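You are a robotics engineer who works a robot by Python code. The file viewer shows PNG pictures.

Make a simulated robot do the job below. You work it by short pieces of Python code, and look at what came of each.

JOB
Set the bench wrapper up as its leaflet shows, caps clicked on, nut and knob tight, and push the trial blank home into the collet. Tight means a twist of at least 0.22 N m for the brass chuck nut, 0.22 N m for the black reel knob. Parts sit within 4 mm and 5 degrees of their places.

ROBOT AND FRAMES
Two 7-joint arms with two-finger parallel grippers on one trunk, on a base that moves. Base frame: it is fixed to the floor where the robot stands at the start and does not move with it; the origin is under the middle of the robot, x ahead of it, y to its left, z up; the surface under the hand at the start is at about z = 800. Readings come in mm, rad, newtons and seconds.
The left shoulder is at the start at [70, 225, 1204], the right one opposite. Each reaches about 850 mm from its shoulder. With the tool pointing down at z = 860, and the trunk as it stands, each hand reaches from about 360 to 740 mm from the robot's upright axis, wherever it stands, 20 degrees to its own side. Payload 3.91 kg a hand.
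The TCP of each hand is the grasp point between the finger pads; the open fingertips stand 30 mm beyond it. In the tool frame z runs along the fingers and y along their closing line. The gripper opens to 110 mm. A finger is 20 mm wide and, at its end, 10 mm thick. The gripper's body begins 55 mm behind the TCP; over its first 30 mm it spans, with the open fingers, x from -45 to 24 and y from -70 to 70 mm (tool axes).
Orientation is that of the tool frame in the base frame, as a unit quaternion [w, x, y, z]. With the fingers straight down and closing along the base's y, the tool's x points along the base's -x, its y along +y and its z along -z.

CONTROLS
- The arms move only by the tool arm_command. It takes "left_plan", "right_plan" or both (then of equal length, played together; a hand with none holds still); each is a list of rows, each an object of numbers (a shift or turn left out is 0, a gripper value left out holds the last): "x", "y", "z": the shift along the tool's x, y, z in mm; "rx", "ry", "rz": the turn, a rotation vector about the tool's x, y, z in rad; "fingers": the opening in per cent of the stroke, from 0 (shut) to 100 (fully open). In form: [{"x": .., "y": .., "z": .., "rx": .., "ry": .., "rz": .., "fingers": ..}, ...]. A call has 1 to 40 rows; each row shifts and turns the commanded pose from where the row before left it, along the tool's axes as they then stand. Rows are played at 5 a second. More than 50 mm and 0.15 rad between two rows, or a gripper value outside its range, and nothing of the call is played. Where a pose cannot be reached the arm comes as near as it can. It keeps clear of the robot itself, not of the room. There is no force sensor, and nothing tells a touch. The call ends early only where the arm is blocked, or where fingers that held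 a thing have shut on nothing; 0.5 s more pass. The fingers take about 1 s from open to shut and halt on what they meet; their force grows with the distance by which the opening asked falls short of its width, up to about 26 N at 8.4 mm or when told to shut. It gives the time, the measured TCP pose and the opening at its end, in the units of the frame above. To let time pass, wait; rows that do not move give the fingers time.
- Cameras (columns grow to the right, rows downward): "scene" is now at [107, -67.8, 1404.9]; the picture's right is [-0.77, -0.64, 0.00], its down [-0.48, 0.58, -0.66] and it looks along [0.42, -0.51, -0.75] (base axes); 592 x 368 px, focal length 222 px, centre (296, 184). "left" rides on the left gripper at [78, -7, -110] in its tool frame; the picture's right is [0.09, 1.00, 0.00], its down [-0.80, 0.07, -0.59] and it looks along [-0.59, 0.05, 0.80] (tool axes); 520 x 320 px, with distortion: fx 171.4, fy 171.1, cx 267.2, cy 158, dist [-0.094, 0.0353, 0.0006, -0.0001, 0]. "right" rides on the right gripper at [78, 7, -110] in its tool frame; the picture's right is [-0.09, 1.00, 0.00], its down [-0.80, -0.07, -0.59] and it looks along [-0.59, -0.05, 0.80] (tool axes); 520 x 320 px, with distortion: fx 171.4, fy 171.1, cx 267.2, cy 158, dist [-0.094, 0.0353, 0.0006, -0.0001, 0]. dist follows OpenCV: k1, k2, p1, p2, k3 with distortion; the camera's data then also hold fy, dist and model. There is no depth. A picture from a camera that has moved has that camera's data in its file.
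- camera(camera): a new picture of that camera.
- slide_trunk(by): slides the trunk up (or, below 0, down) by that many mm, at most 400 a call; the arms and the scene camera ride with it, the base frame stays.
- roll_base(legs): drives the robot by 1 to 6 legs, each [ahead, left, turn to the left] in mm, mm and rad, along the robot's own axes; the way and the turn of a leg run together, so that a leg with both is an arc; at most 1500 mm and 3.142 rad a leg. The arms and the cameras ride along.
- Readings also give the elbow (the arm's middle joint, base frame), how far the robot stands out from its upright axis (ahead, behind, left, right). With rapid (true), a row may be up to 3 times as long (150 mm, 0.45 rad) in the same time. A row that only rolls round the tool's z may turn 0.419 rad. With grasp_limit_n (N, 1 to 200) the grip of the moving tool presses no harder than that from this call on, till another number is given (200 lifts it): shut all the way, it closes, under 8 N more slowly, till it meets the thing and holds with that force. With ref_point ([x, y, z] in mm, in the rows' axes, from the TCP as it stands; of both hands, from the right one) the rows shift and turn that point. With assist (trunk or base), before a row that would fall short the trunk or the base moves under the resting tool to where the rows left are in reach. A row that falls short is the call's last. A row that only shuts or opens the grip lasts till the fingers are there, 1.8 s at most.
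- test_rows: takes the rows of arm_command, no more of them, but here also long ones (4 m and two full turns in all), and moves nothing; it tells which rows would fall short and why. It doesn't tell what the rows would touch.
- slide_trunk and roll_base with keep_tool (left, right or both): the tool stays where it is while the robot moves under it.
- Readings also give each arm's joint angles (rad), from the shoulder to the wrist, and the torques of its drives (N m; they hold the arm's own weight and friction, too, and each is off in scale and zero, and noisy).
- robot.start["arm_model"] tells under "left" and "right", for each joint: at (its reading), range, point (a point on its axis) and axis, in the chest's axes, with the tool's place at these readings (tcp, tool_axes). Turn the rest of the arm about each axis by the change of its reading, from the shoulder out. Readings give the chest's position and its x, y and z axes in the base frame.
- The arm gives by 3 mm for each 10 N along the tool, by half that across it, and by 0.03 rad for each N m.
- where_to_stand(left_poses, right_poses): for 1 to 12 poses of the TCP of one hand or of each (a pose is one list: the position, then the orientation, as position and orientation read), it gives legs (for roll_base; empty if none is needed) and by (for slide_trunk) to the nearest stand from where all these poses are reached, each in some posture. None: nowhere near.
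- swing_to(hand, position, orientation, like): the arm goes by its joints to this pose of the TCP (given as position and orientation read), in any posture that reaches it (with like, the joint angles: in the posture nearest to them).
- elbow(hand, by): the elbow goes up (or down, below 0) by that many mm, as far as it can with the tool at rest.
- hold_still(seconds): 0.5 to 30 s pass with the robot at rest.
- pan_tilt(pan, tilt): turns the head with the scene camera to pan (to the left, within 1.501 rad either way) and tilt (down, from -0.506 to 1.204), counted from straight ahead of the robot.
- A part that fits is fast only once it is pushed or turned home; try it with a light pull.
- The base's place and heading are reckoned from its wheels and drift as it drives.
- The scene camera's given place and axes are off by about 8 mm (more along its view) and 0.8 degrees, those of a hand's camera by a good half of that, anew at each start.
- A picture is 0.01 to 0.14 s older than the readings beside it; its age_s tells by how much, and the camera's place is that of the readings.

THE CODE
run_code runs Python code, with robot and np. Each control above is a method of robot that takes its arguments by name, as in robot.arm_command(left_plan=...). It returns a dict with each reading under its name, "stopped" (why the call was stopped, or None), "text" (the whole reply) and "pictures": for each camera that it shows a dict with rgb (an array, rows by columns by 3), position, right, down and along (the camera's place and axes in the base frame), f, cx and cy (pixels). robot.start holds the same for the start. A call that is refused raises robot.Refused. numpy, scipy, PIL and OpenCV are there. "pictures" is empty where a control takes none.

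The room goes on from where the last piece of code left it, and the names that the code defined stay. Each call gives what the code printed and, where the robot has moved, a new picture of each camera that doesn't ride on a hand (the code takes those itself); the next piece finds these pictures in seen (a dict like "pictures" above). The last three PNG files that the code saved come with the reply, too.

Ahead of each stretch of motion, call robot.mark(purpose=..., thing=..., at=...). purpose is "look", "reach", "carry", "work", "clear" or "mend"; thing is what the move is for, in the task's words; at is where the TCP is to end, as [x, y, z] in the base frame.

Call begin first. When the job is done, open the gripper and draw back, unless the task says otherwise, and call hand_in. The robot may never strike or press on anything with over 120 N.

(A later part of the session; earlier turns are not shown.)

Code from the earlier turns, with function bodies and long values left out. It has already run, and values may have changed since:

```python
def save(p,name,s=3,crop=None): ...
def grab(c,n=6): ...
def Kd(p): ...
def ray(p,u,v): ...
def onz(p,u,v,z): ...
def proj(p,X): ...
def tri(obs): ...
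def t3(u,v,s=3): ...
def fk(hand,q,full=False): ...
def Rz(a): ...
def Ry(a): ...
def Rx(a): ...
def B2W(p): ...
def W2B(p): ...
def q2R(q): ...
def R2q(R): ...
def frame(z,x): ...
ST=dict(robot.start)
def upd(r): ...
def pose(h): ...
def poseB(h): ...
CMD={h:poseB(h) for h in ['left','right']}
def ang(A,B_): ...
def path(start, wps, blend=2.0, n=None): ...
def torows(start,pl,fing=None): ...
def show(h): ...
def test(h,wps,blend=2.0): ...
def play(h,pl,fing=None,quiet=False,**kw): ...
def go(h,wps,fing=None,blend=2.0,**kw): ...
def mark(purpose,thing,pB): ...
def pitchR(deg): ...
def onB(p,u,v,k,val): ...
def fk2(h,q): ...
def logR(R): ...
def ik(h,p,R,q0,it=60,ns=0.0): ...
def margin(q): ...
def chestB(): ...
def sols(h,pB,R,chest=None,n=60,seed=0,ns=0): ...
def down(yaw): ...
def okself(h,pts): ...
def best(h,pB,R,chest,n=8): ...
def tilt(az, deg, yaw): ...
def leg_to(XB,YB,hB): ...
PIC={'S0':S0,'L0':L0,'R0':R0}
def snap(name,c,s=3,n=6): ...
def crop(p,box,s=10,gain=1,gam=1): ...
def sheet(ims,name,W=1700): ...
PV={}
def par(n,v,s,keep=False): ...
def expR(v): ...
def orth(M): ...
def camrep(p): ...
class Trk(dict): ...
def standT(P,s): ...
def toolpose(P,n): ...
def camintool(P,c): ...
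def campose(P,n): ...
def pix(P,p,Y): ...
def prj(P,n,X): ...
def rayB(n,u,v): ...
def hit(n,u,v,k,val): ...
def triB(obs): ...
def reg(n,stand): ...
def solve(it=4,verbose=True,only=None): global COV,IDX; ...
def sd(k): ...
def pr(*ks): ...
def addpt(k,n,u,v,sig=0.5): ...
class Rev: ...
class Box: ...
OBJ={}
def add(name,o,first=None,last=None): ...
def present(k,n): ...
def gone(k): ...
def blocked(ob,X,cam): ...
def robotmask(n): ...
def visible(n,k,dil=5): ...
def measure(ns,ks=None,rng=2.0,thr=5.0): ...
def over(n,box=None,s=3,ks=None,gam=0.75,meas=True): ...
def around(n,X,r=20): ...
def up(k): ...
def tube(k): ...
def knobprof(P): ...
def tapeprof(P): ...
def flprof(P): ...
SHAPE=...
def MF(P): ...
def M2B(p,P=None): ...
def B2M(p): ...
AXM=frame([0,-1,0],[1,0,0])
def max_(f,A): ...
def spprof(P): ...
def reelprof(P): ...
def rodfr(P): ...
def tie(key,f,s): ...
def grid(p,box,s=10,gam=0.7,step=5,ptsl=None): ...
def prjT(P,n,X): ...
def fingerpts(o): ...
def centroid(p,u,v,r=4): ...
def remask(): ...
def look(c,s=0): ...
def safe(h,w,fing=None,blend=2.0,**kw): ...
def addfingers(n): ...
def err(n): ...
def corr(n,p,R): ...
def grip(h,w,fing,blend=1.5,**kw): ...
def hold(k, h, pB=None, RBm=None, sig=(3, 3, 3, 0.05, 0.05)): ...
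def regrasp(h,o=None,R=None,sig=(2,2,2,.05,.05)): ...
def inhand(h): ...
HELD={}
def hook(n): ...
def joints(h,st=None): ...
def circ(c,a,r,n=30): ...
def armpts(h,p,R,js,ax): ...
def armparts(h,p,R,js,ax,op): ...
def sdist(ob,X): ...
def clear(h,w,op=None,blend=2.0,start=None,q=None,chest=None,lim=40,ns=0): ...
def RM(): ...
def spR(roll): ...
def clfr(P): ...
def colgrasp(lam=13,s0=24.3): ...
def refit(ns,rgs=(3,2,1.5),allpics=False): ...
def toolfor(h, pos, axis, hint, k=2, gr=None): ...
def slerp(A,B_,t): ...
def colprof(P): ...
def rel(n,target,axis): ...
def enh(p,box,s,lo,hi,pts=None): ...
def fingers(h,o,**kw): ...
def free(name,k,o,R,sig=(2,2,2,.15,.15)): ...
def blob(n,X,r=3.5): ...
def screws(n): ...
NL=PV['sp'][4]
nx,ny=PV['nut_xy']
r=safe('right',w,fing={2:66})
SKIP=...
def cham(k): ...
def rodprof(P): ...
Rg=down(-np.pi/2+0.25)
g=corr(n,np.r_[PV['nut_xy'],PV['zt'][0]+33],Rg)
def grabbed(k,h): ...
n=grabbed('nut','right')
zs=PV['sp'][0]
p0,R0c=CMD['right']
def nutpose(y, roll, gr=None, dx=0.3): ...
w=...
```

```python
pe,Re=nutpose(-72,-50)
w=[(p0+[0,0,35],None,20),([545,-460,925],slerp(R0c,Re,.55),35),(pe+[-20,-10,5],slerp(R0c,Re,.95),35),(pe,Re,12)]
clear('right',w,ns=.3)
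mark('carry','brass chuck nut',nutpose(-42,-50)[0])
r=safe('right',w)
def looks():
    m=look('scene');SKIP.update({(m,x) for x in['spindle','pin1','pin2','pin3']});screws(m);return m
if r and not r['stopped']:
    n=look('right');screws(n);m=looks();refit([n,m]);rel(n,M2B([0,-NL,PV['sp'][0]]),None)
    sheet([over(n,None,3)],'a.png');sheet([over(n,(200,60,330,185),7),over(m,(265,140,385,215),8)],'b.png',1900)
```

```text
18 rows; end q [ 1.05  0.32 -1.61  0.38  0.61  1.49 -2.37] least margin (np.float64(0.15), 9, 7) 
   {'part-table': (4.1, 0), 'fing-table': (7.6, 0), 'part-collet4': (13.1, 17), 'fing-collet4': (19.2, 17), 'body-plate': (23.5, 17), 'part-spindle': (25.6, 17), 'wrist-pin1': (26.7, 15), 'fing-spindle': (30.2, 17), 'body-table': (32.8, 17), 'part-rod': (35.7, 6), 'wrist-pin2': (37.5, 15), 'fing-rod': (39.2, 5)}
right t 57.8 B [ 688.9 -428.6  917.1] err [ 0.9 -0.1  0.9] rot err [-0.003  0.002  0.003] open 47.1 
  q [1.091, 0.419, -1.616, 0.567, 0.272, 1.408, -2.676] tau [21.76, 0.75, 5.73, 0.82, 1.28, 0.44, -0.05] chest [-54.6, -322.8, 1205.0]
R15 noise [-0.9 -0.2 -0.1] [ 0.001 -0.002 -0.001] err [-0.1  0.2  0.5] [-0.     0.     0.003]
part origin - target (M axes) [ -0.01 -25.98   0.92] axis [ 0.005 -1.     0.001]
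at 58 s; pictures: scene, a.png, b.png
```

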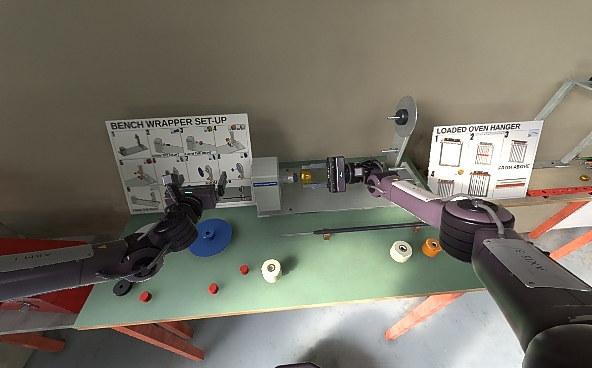

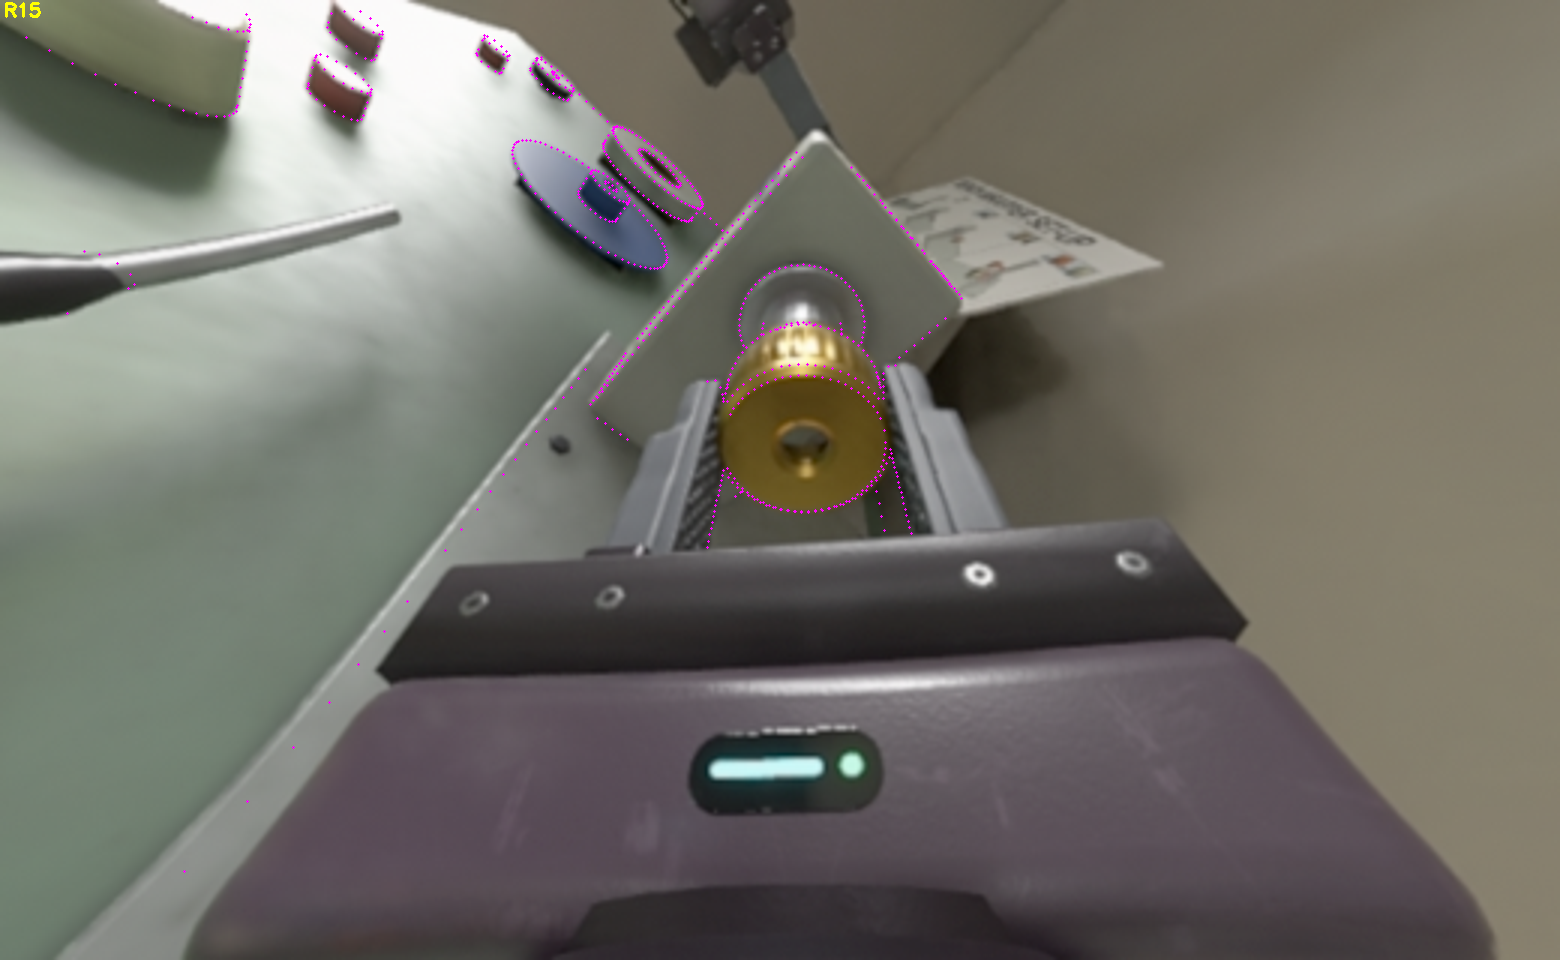

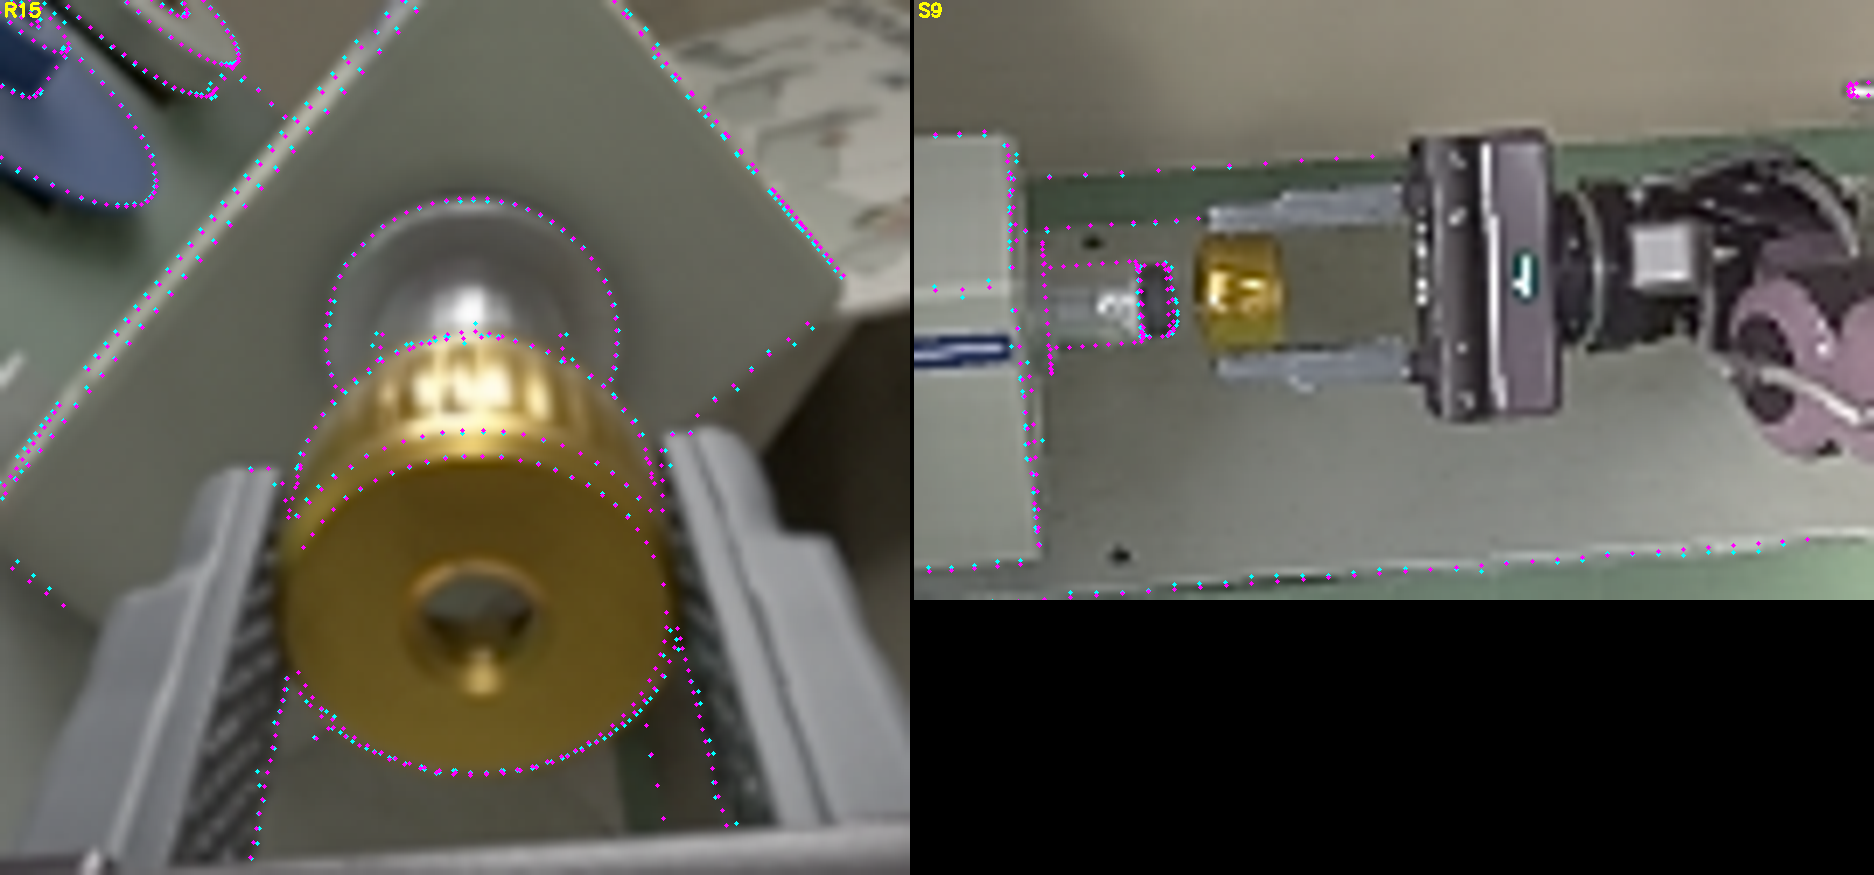

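```python
NREF=n
go('right',[(*corr(NREF,*nutpose(-62,-50)),8),(*corr(NREF,*nutpose(-42.5,-50)),6)],blend=1)
def chk(h,target):
    n=look(h);screws(n);refit([n],(2,1.5));rel(n,target,None);return n
n=chk('right',M2B([0,0,PV['sp'][0]]))
sheet([over(n,(200,60,330,185),7)],'b.png',1900)
```

```text
right t 59.3 B [ 688.1 -397.8  914.8] err [-0.4  0.9 -0.4] rot err [-0.001  0.005  0.005] open 47.4 
  q [1.094, 0.384, -1.634, 0.59, 0.283, 1.349, -2.669] tau [23.27, 0.23, 5.82, 1.09, 1.66, 0.09, -0.05] chest [-54.7, -322.8, 1204.9]
R16 noise [-0.3 -0.4  0.9] [ 0.    -0.001  0.   ] err [-0.3  0.7  0. ] [-0.001  0.003  0.006]
part origin - target (M axes) [ -0.   -42.07  -0.42] axis [ 0.005 -1.    -0.   ]
at 59 s; pictures: scene, b.png
```

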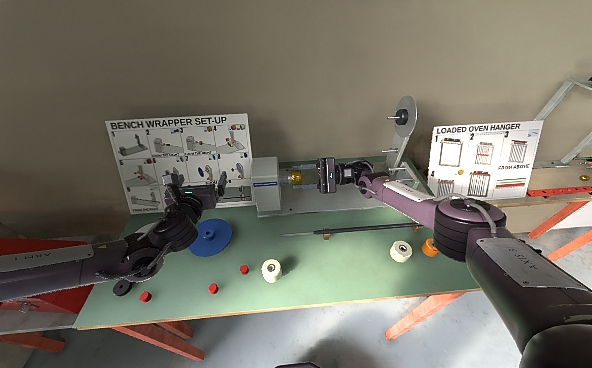

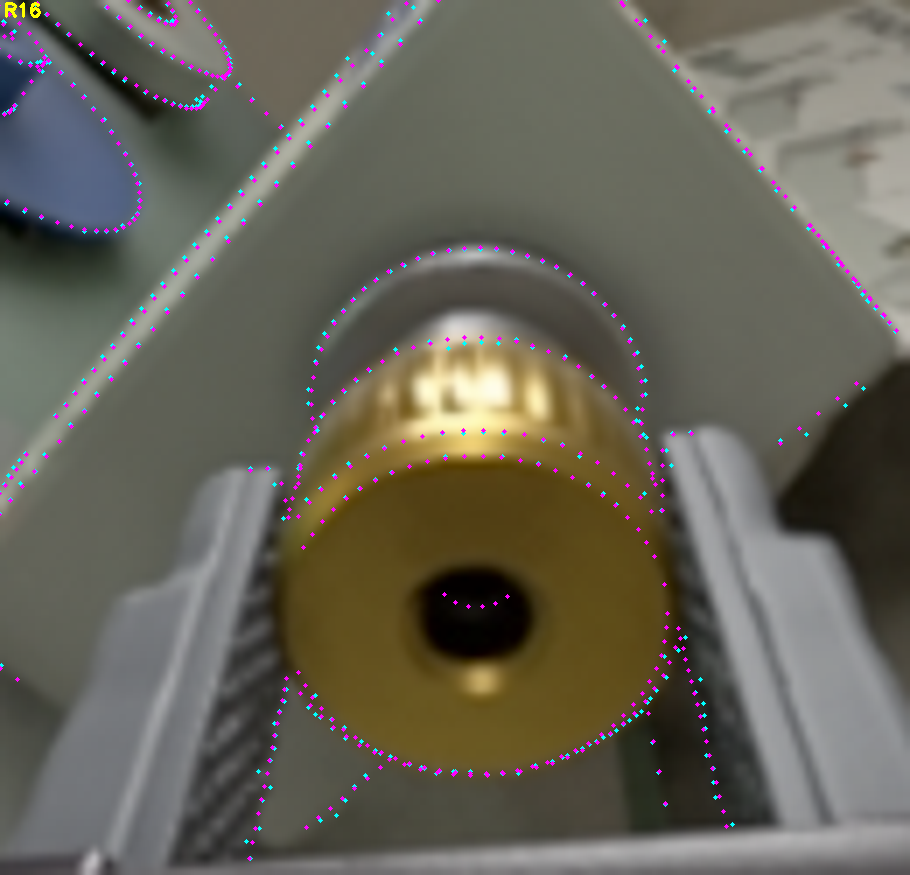

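```python
go('right',[(*corr(NREF,*nutpose(-36,-50)),4)],blend=0.5)
n=chk('right',M2B([0,0,PV['sp'][0]]))
sheet([over(n,(200,60,330,185),7)],'b.png',1900)
```

```text
right t 60.2 B [ 688.1 -397.8  914.8] err [-0.3 -5.8 -0.5] rot err [-0.     0.005  0.003] open 47.4 
  q [1.096, 0.384, -1.639, 0.597, 0.284, 1.342, -2.667] tau [23.55, -3.8, 6.61, 4.07, 1.79, -0.21, -0.04] chest [-54.4, -324.4, 1204.5]
R17 noise [-0.2 -0.4  0.7] [-0. -0.  0.] err [-0.1 -5.9 -0.2] [-0.001  0.004  0.004]
part origin - target (M axes) [  0.18 -42.17  -0.49] axis [ 0.002 -1.    -0.001]
at 60 s; pictures: scene, b.png
```

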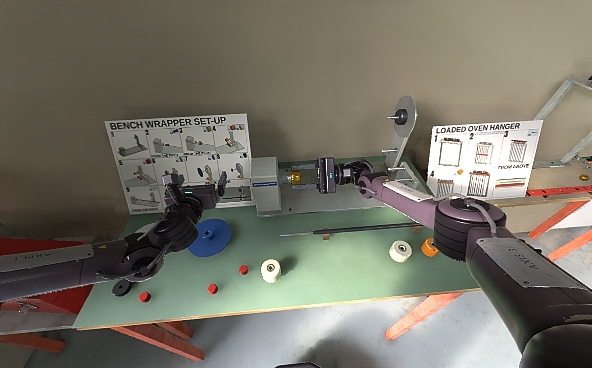

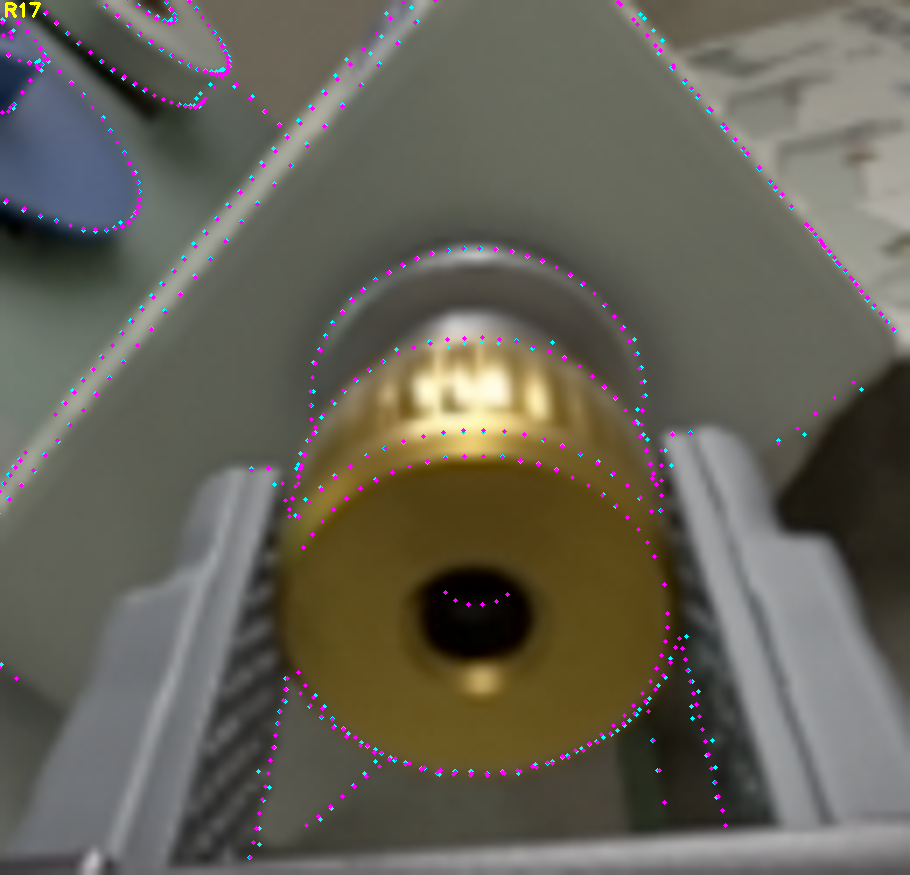

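```python
def roll(h,angle,dz=0.0,step=0.3,fing=None,**kw):
    p,R=CMD[h];n=int(np.ceil(abs(angle)/step))+1;w=np.r_[.45,np.ones(n-2),.45] if n>2 else np.ones(n);a=np.cumsum(w)/w.sum()*angle
    pl=[]
    for i,x in enumerate(a): pl.append((p+R[:,2]*dz,R@Rz(x)))
    rows_=play(h,pl,fing,**kw);return rows_
mark('work','brass chuck nut',CMD['right'][0])
r=roll('right',np.radians(182),-2.0)
n=chk('right',M2B([0,0,PV['sp'][0]]));print([l for l in r['text'].split('\n') if 'allow' in l])
sheet([over(n,(200,60,330,185),7)],'b.png',1900)
```

```text
right t 63.0 B [ 689.1 -396.4  914.4] err [ 0.7 -2.4 -0.9] rot err [-0.002 -0.003  0.002] open 47.4 
  q [1.173, 0.23, -1.482, 0.312, -0.749, 1.445, -0.401] tau [25.4, -2.24, 5.75, 2.97, 1.02, 1.57, 0.0] chest [-55.0, -324.7, 1205.1]
R18 noise [-0.4  0.5  0.1] [-0.    -0.     0.001] err [ 0.8 -1.6 -0.7] [-0.003 -0.004  0.002]
part origin - target (M axes) [  0.81 -39.8   -0.84] axis [-0.003 -1.     0.004]
["right joints allow a turn about the tool's z of: [3.316, -3.84]"]
at 63 s; pictures: scene, b.png
```

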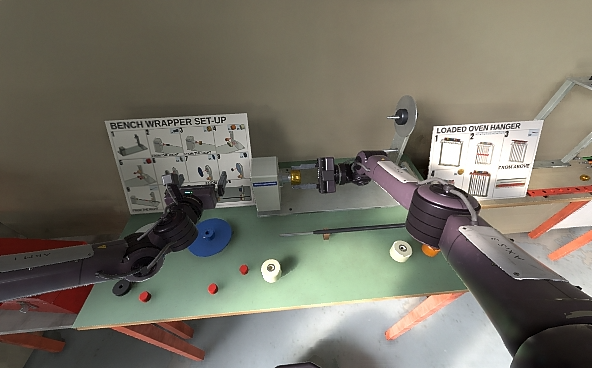

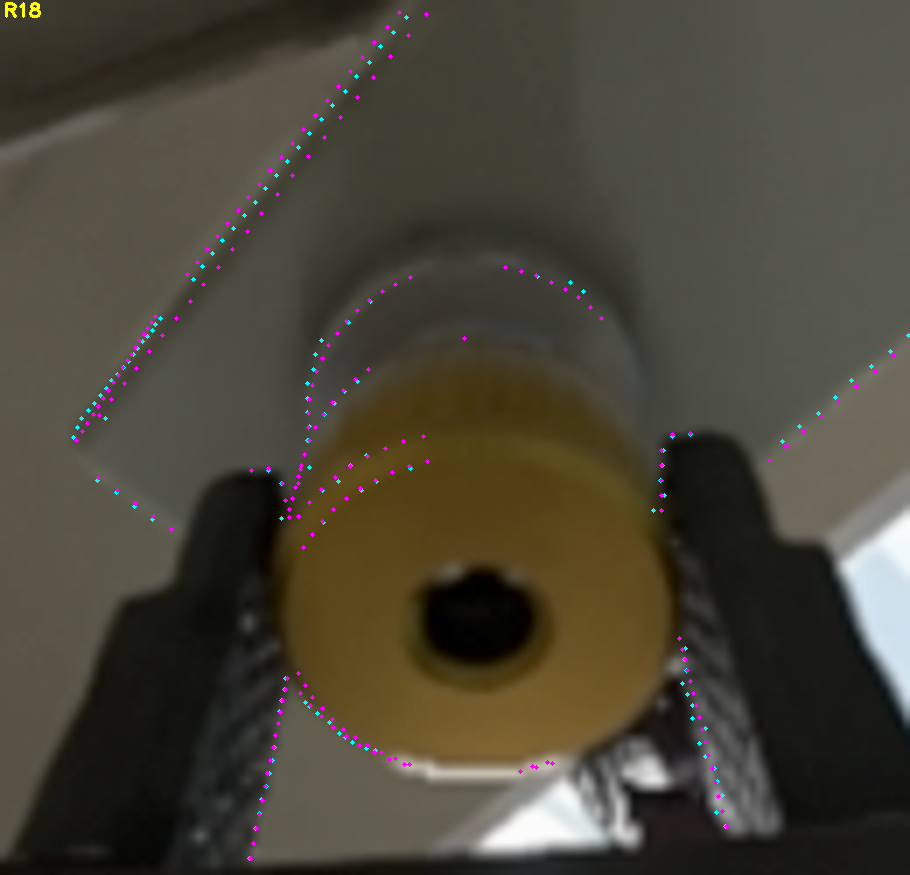

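```python
def shift(h,dz,v=4,fing=None,**kw):
    p,R=CMD[h];return go(h,[(p+R[:,2]*dz,R,v)],fing,blend=0.01,**kw)
shift('right',-4.5,5)
n=chk('right',M2B([0,0,PV['sp'][0]]))
```

```text
right t 63.6 B [ 689.1 -396.4  914.4] err [ 0.8  2.1 -0.9] rot err [-0.002 -0.003  0.002] open 47.4 
  q [1.171, 0.236, -1.482, 0.314, -0.745, 1.449, -0.4] tau [24.54, 1.06, 5.14, 1.38, 0.83, 1.58, -0.08] chest [-53.4, -322.7, 1203.0]
R19 noise [-0.5  0.4  0.1] [ 0.    -0.     0.001] err [ 0.8  2.7 -0.7] [-0.002 -0.003  0.002]
part origin - target (M axes) [  0.71 -39.88  -0.69] axis [-0.003 -1.     0.003]
at 64 s; pictures: scene
```

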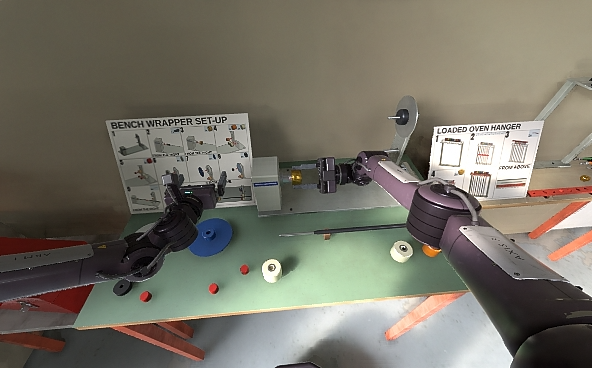

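```python
def rollpl(start,angle,step=0.3):
    p,R=start;n=int(np.ceil(abs(angle)/step))+1;w=np.r_[.45,np.ones(n-2),.45] if n>2 else np.ones(n)
    return [(p,R@Rz(x)) for x in np.cumsum(w)/w.sum()*angle]
def back(h,angle,op,dz,**kw):
    p,R=CMD[h];s=(p+R[:,2]*dz,R);pl=[CMD[h],s]+rollpl(s,-angle,0.38);pl.append(pl[-1]);return play(h,pl,{0:op,len(pl)-1:0},**kw)
back('right',np.radians(182),57,2.5,grasp_limit_n=15)
regrasp('right');n=chk('right',M2B([0,0,PV['sp'][0]]))
r=roll('right',np.radians(100),1.0)
n2=chk('right',M2B([0,0,PV['sp'][0]]))
sheet([over(x,(200,60,330,185),7) for x in(n,n2)],'b.png',1900)
```

```text
right t 68.9 B [ 688.3 -395.7  915. ] err [ 0.   0.3 -0.3] rot err [-0.002  0.003  0.002] open 47.8 
  q [1.066, 0.309, -1.682, 0.459, 0.613, 1.377, -2.379] tau [21.57, 1.47, 4.65, 0.05, 1.36, -0.53, -0.02] chest [-55.3, -322.6, 1205.0]
R20 noise [ 0.2 -0.2 -0.5] [ 0.    -0.001  0.   ] err [ 0.1  0.9 -0. ] [-0.003  0.003  0.002]
part origin - target (M axes) [  0.4  -41.45  -0.05] axis [-0.001 -1.    -0.006]
right t 70.7 B [ 690.3 -394.5  915.3] err [1.9 0.5 0. ] rot err [-0.004  0.003  0.002] open 47.7 
  q [1.114, 0.401, -1.529, 0.632, -0.161, 1.328, -1.3] tau [22.73, 0.29, 7.29, 3.25, 1.37, 1.36, -0.02] chest [-52.6, -323.7, 1204.4]
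R21 noise [-0.2  0.1  0.1] [0.    0.001 0.   ] err [ 1.1  1.2 -0.1] [-0.004  0.004  0.003]
part origin - target (M axes) [  1.08 -40.09  -0.47] axis [-0.006 -1.    -0.001]
at 71 s; pictures: scene, b.png
```

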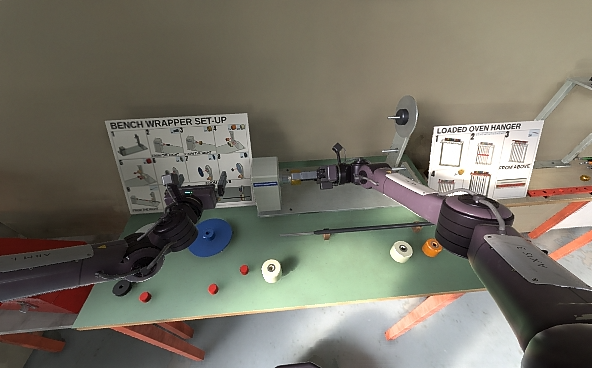

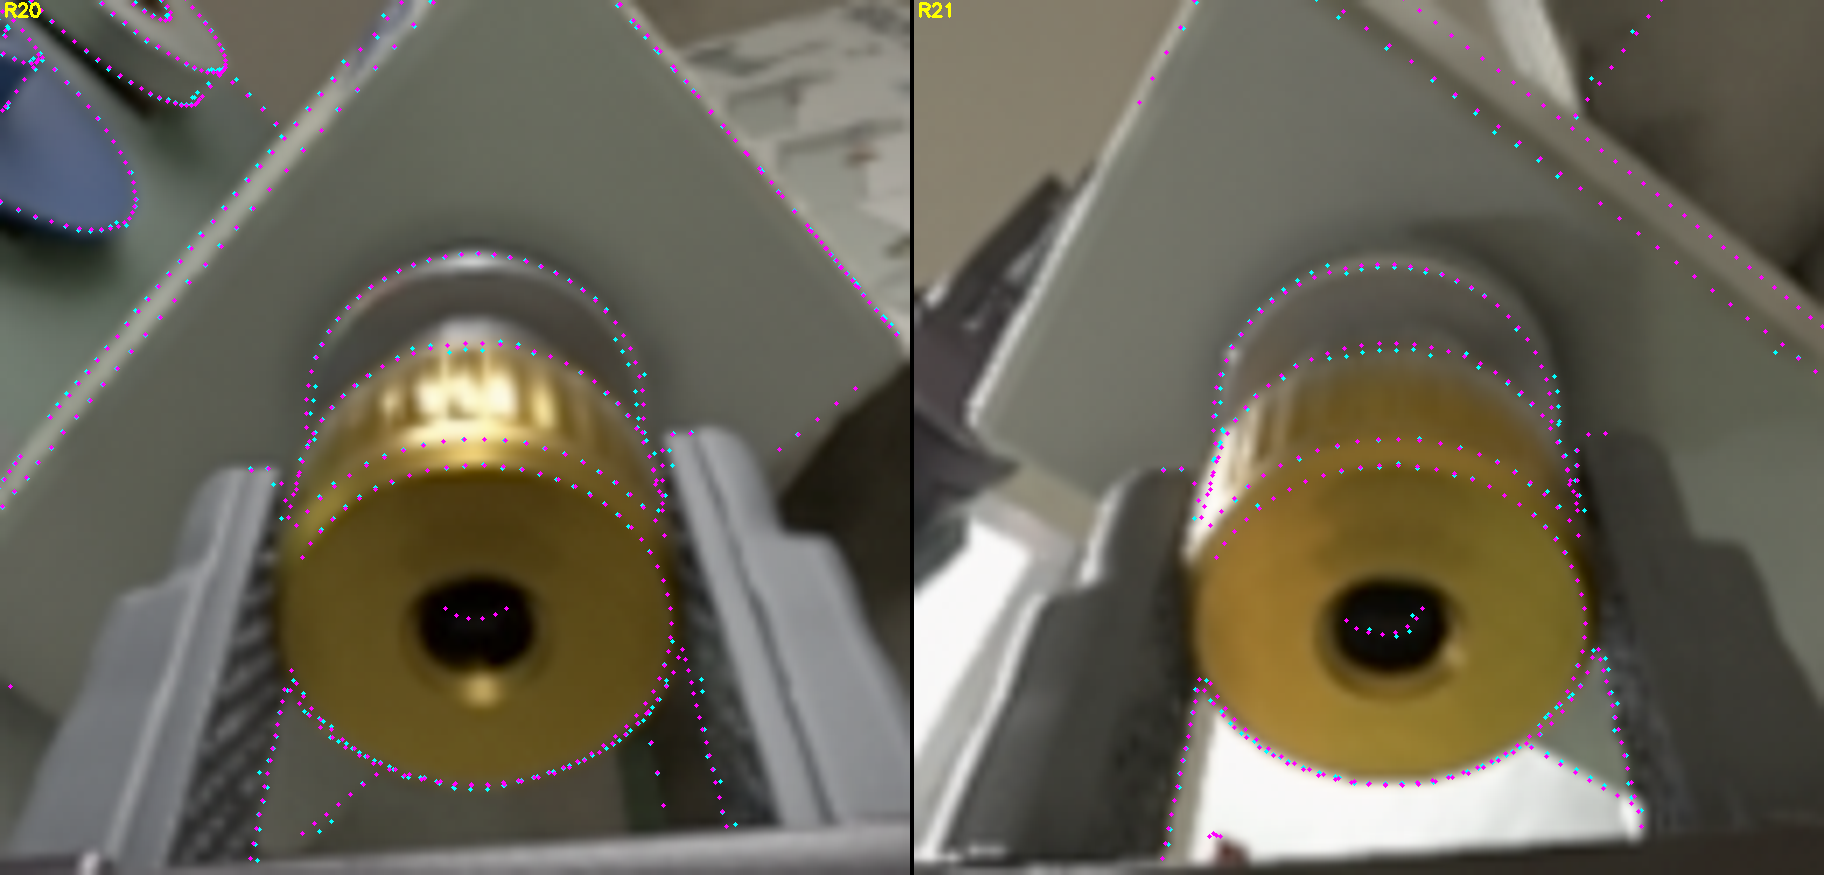

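```python
def tq(h): return ST[h+'_joint torques'][6]
r=roll('right',np.radians(82),0.8)
n=chk('right',M2B([0,0,PV['sp'][0]]))
if abs(tq('right')+0.06)<0.18 and not r['stopped']:
    back('right',np.radians(182),57,0)
    regrasp('right');n=chk('right',M2B([0,0,PV['sp'][0]]))
    r=roll('right',np.radians(91),0.5)
    n2=chk('right',M2B([0,0,PV['sp'][0]]))
sheet([over(x,(200,60,330,185),7) for x in(n,n2)],'b.png',1900)
```

```text
right t 72.2 B [ 688.3 -393.9  916.1] err [-0.1  0.2  0.8] rot err [0.    0.002 0.002] open 47.7 
  q [1.166, 0.239, -1.475, 0.332, -0.726, 1.438, -0.375] tau [25.37, -0.14, 5.34, 1.62, 0.96, 2.04, -0.01] chest [-53.0, -323.3, 1204.5]
R22 noise [-0.3  0.7 -0.2] [ 0.001 -0.001 -0.001] err [-0.   1.2 -0.3] [0.001 0.001 0.003]
part origin - target (M axes) [ -0.07 -39.16  -0.36] axis [-0.006 -1.     0.005]
right t 78.0 B [ 687.4 -393.6  916.7] err [-0.9  0.6  1.4] rot err [-0.001  0.002  0.003] open 47.8 
  q [1.07, 0.318, -1.682, 0.48, 0.592, 1.368, -2.4] tau [21.8, 1.77, 5.17, -0.23, 1.33, -0.36, -0.02] chest [-54.7, -322.8, 1204.4]
R23 noise [ 0.2 -0.4 -0.5] [ 0.001 -0.    -0.   ] err [-0.4  0.9  0.4] [-0.     0.002  0.002]
part origin - target (M axes) [  0.1  -40.5    0.13] axis [ 0.004 -1.    -0.005]
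right t 79.7 B [ 689.9 -393.   915.4] err [1.5 0.7 0.1] rot err [-0.001  0.001  0.   ] open 47.8 
  q [1.108, 0.398, -1.536, 0.632, -0.11, 1.326, -1.415] tau [19.14, 1.05, 4.71, 1.57, 0.74, 1.2, -0.05] chest [-53.7, -321.9, 1204.4]
R24 noise [-0.6  0.1 -0. ] [ 0.    -0.001  0.001] err [0.9 1.4 0.5] [-0.001 -0.    -0.   ]
part origin - target (M axes) [  0.5 -39.5   0. ] axis [-0.004 -1.    -0.008]
at 80 s; pictures: scene, b.png
```

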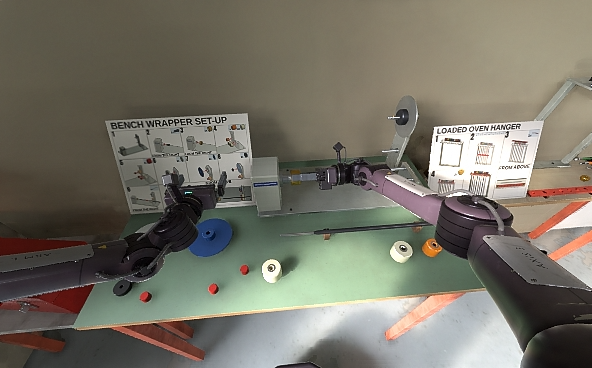

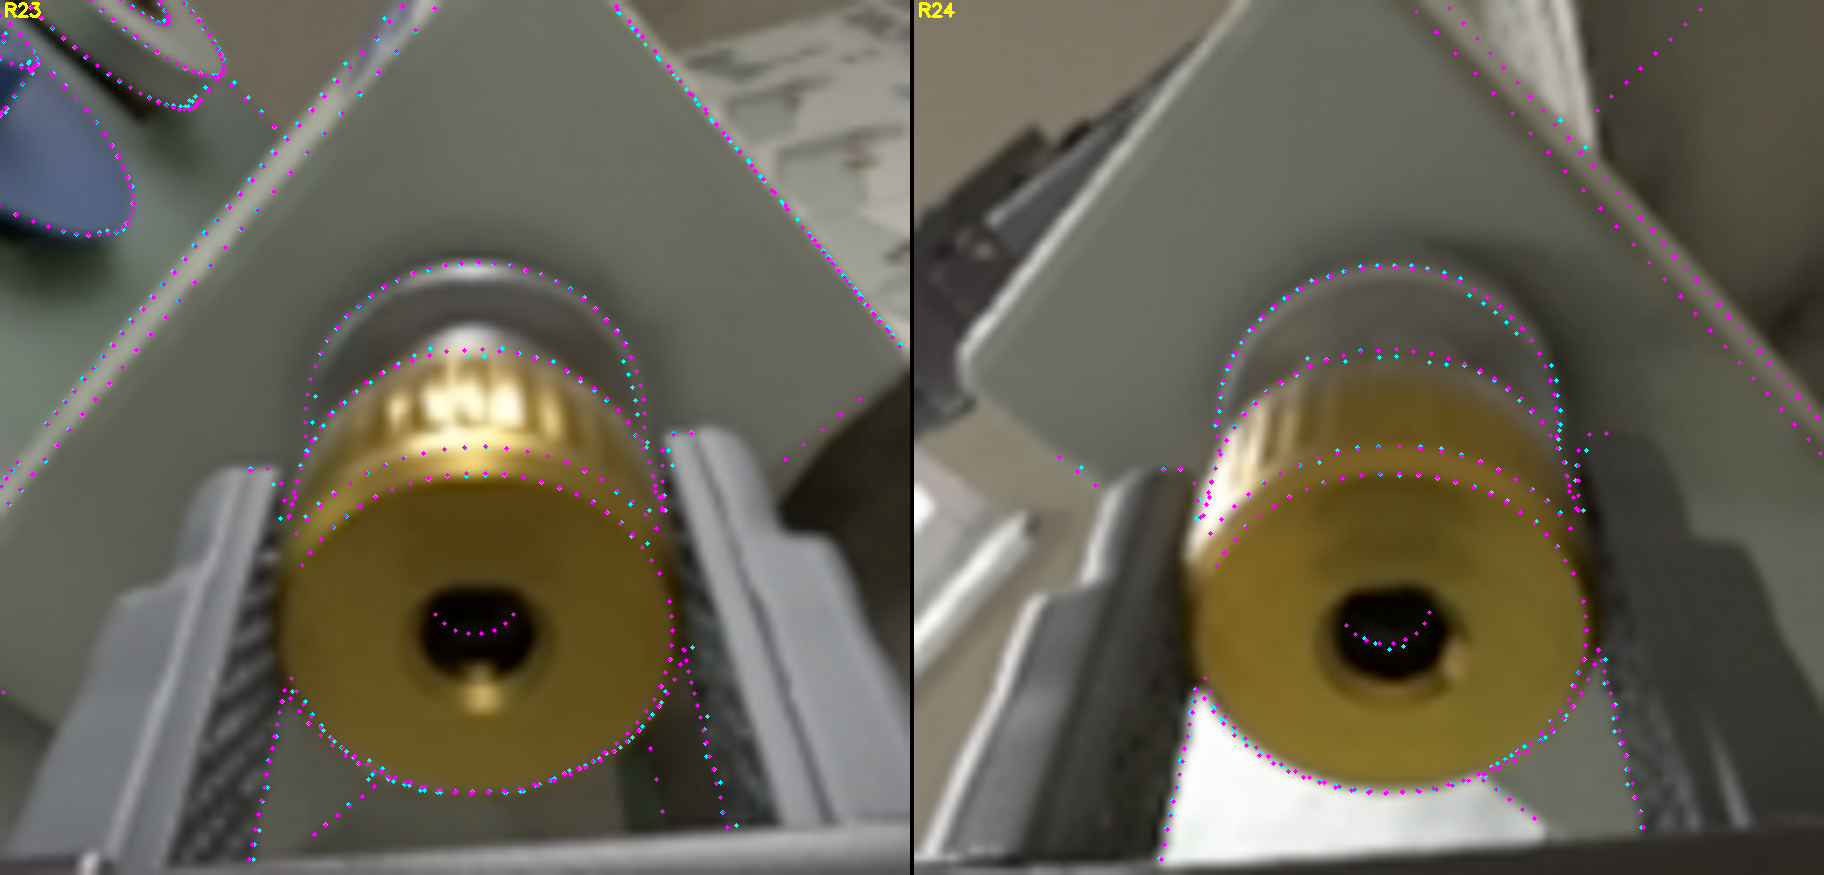

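```python
def tight(h,r,z=-0.05): return abs(tq(h)-z)>0.18 or r['stopped']
HALF_='second';done=False
for i in range(2):
    r=roll('right',np.radians(91),0.5)
    if tight('right',r): done='end';break
    back('right',np.radians(182),57,0,quiet=True)
    regrasp('right');n=chk('right',M2B([0,0,PV['sp'][0]]))
    r=roll('right',np.radians(91),0.4)
    if tight('right',r): done='mid';break
print(done)
n2=chk('right',M2B([0,0,PV['sp'][0]]))
sheet([over(x,(200,60,330,185),7) for x in(n,n2)],'b.png',1900)
```

```text
right t 81.5 B [ 690.1 -393.   914.3] err [ 1.7  0.2 -1. ] rot err [-0.004  0.004  0.001] open 47.8 
  q [1.169, 0.236, -1.468, 0.33, -0.75, 1.428, -0.393] tau [25.97, 1.17, 6.07, 1.73, 0.98, 2.1, -0.07] chest [-53.5, -323.2, 1203.8]
R25 noise [-0.4 -0.5  0.1] [ 0.001 -0.001  0.   ] err [-0.1  0.4 -0. ] [-0.003  0.002  0.001]
part origin - target (M axes) [  0.09 -39.51  -0.06] axis [ 0.002 -1.    -0.006]
right t 87.7 B [ 690.5 -392.1  914.8] err [ 2.2  0.7 -0.5] rot err [-0.001  0.006 -0.001] open 47.8 
  q [1.11, 0.398, -1.539, 0.634, -0.103, 1.326, -1.407] tau [20.89, -0.17, 6.16, 2.68, 1.12, 1.33, -0.01] chest [-53.5, -323.9, 1205.1]
right t 89.5 B [ 691.8 -391.2  914.3] err [ 3.5  1.  -1. ] rot err [0.    0.001 0.001] open 47.8 
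  q [1.168, 0.229, -1.47, 0.321, -0.747, 1.433, -0.394] tau [24.46, -0.32, 5.29, 2.38, 0.78, 1.56, -0.17] chest [-53.9, -323.7, 1205.2]
R26 noise [-0.2 -0.3  0.2] [-0.001 -0.001  0.   ] err [ 0.1  1.5 -0.1] [ 0.    -0.002  0.002]
part origin - target (M axes) [  0.12 -38.49  -0.04] axis [ 0.002 -1.    -0.004]
right t 96.1 B [ 689.6 -390.8  915.8] err [1.2 1.1 0.5] rot err [-0.002  0.004  0.   ] open 47.8 
  q [1.108, 0.401, -1.541, 0.641, -0.091, 1.319, -1.396] tau [20.9, 2.2, 6.32, 1.85, 1.18, 1.44, -0.02] chest [-52.8, -322.0, 1205.3]
False
R27 noise [-0.3  0.  -0. ] [0. 0. 0.] err [ 1.3  1.7 -0.1] [-0.002  0.005  0.001]
part origin - target (M axes) [  0.97 -37.8   -0.11] axis [-0.005 -1.    -0.005]
at 96 s; pictures: scene, b.png
```

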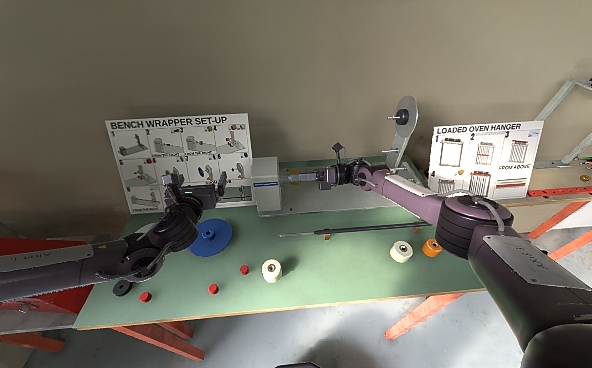

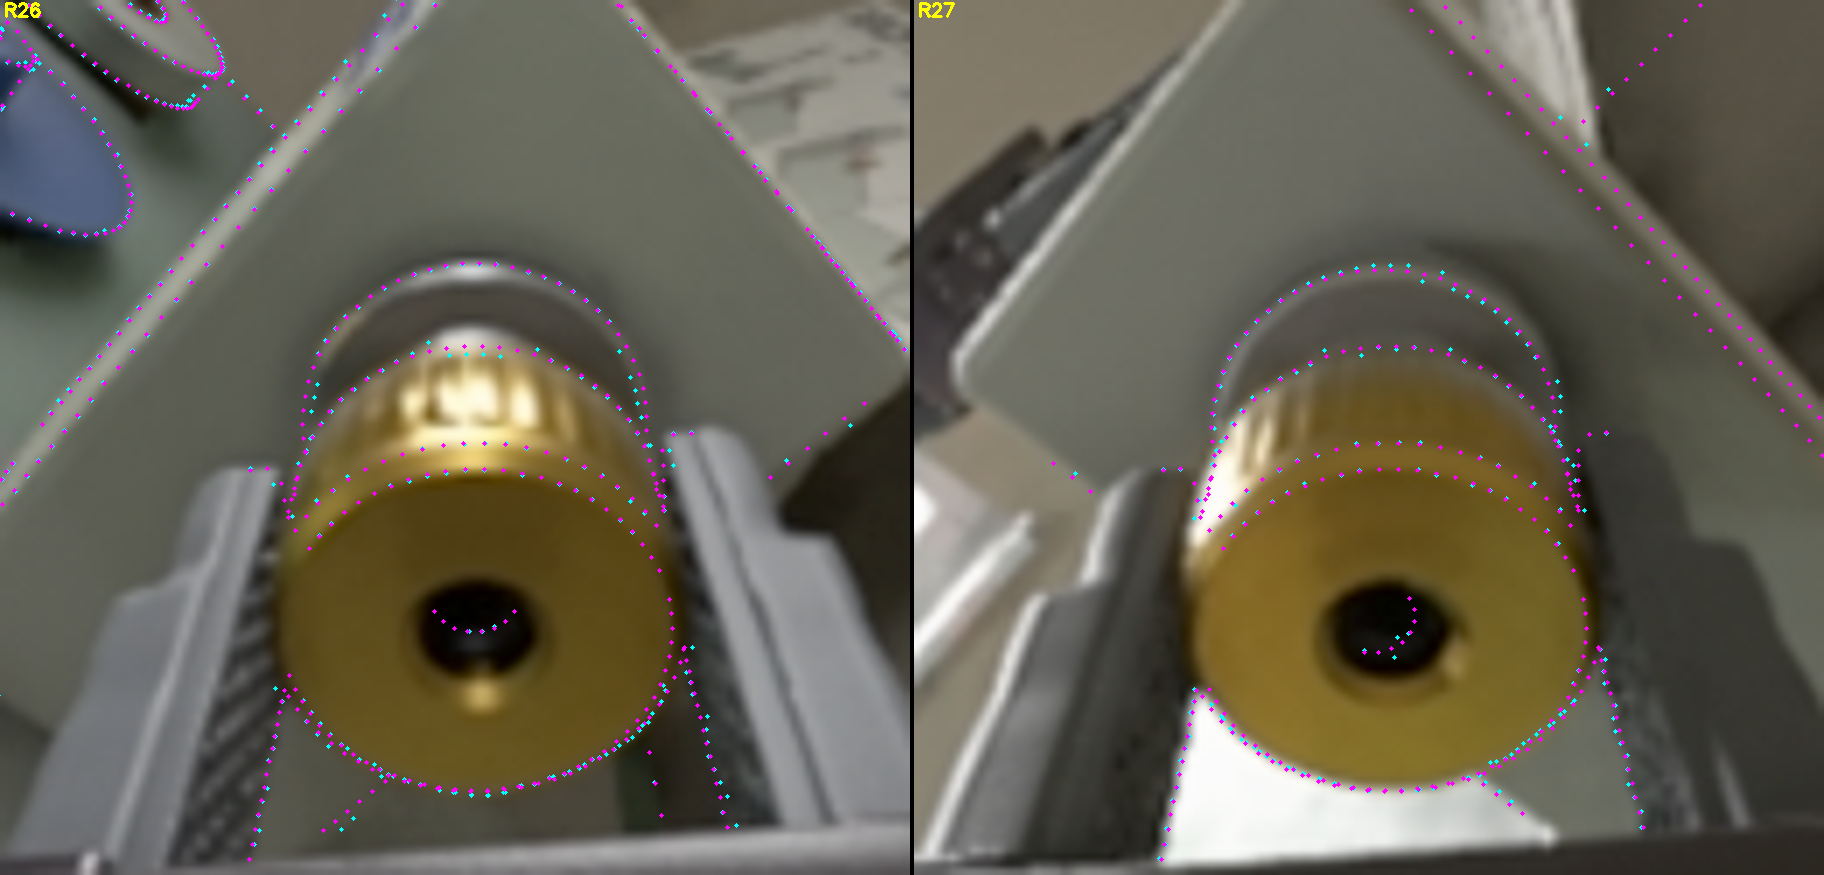

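```python
done=False
for i in range(2):
    r=roll('right',np.radians(91),0.6)
    if tight('right',r): done='end';break
    back('right',np.radians(182),57,0,quiet=True)
    regrasp('right');n=chk('right',M2B([0,0,PV['sp'][0]]))
    r=roll('right',np.radians(91),0.5)
    if tight('right',r): done='mid';break
print(done)
n2=chk('right',M2B([0,0,PV['sp'][0]]))
sheet([over(x,(200,60,330,185),7) for x in(n,n2)],'b.png',1900)
```

```text
right t 97.9 B [ 688.9 -389.6  915.1] err [ 0.5  1.7 -0.2] rot err [-0.002  0.008 -0.001] open 47.8 
  q [1.173, 0.211, -1.477, 0.291, -0.766, 1.445, -0.405] tau [26.71, 0.97, 5.3, 0.72, 1.1, 1.65, -0.01] chest [-53.1, -323.1, 1203.9]
R28 noise [-0.5 -0.9 -0.2] [-0.     0.     0.002] err [0.3 0.1 0. ] [ 0.    -0.002  0.001]
part origin - target (M axes) [  0.11 -38.01   0.39] axis [-0.001 -1.    -0.005]
right t 104.5 B [ 689.1 -391.2  915.1] err [ 0.7 -0.4 -0.2] rot err [-0.002 -0.003  0.004] open 47.7 
  q [1.11, 0.393, -1.538, 0.627, -0.119, 1.326, -1.428] tau [24.93, 0.38, 7.78, 2.7, 1.75, 1.14, -0.02] chest [-54.0, -323.4, 1204.8]
right t 106.3 B [ 691.2 -389.6  914.4] err [ 2.8  0.6 -0.9] rot err [ 0.002 -0.006  0.007] open 47.8 
  q [1.169, 0.211, -1.489, 0.293, -0.721, 1.456, -0.382] tau [26.72, -0.92, 5.75, 1.49, 0.96, 1.94, 0.25] chest [-54.3, -323.2, 1204.8]
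end
R29 noise [ 0.3 -0.3  0.2] [-0.001  0.     0.   ] err [ 2.1  0.7 -1. ] [ 0.    -0.005  0.007]
part origin - target (M axes) [  1.72 -36.34  -1.06] axis [ 0.001 -1.     0.003]
at 106 s; pictures: scene, b.png
```

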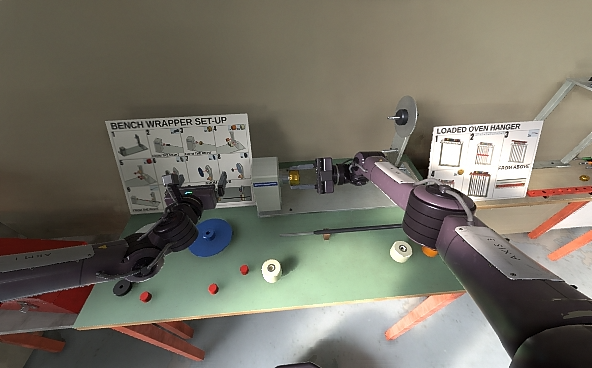

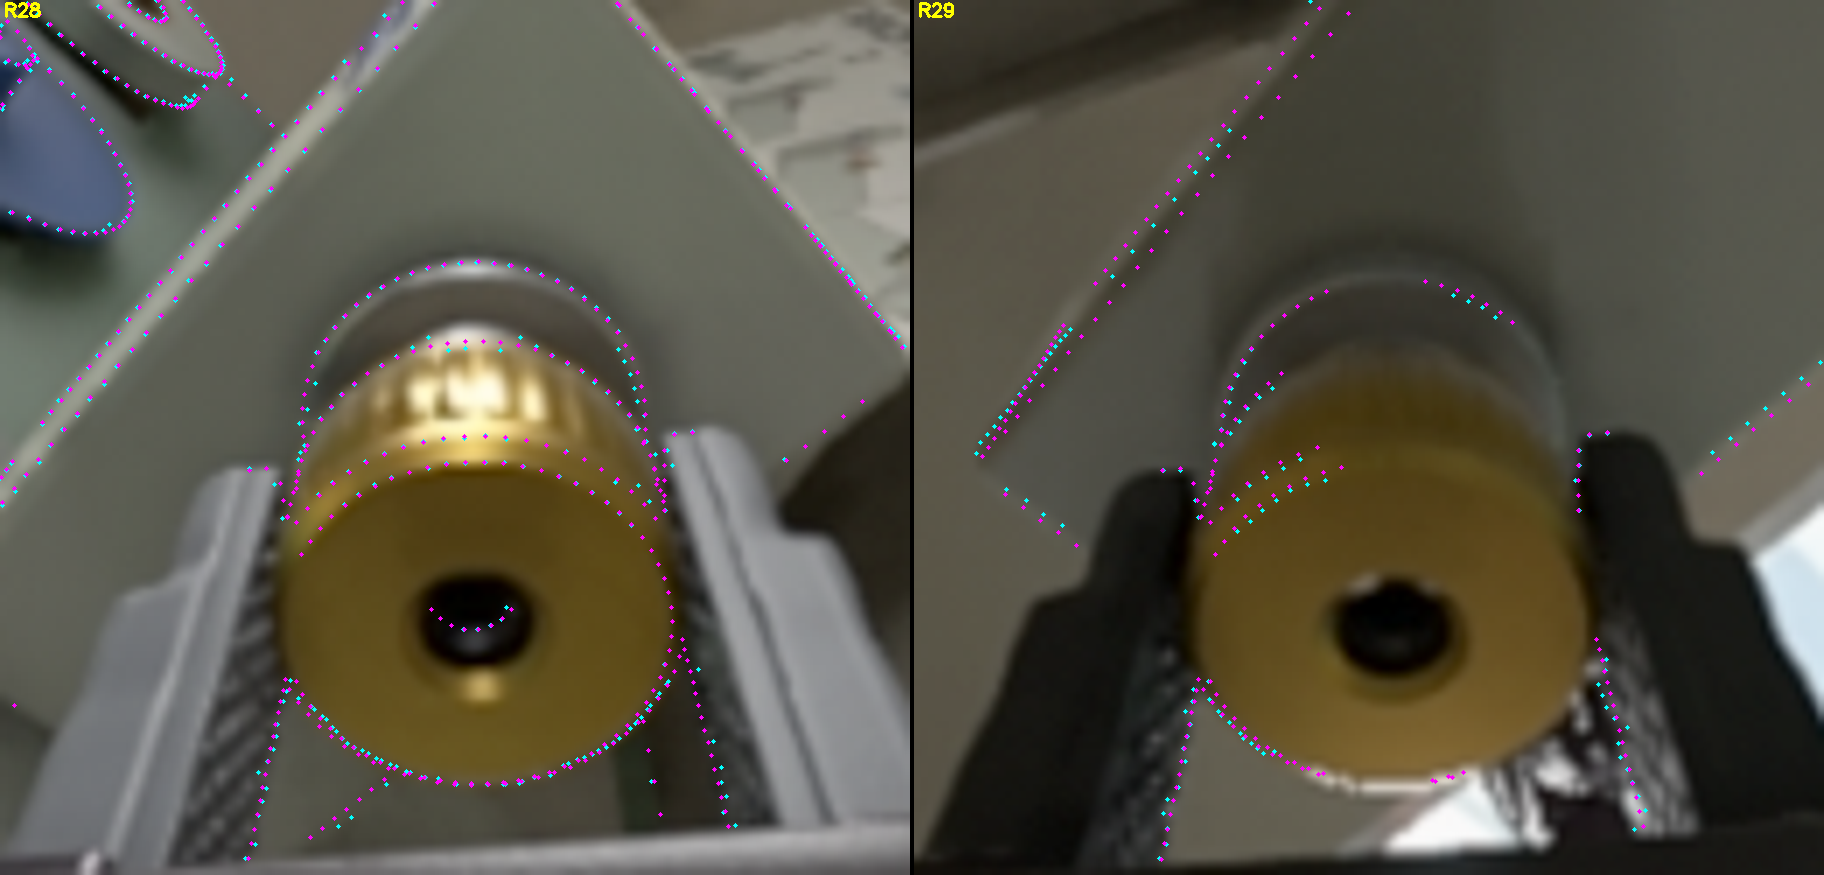

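```python
r=roll('right',np.radians(8),0,step=0.1,grasp_limit_n=20)
```

```text
right t 107.1 B [ 690.6 -389.3  914.7] err [ 2.2  0.8 -0.6] rot err [-0.001 -0.015  0.002] open 47.8 
  q [1.169, 0.223, -1.471, 0.314, -0.747, 1.435, -0.272] tau [25.74, -1.02, 5.35, 1.83, 0.79, 1.9, 0.34] chest [-52.6, -323.2, 1204.3]
at 107 s; pictures: scene
```

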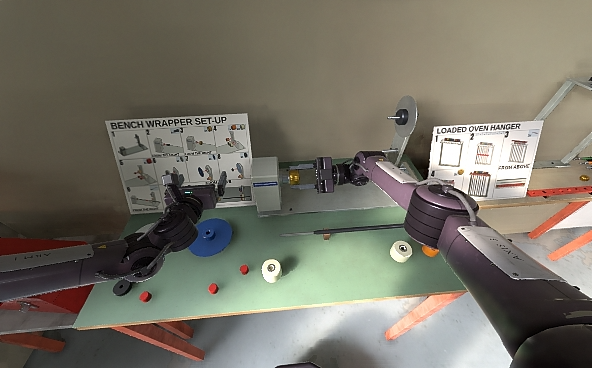

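```python
r=roll('right',np.radians(3),0,step=0.1,grasp_limit_n=200)
```

```text
right t 108.2 B [ 688.9 -390.1  914.8] err [ 0.5  0.1 -0.5] rot err [-0.002 -0.005  0.004] open 47.7 
  q [1.171, 0.215, -1.477, 0.3, -0.756, 1.442, -0.215] tau [26.16, -0.76, 6.15, 1.41, 1.01, 1.57, 0.09] chest [-53.0, -323.2, 1204.2]
at 108 s; pictures: scene
```

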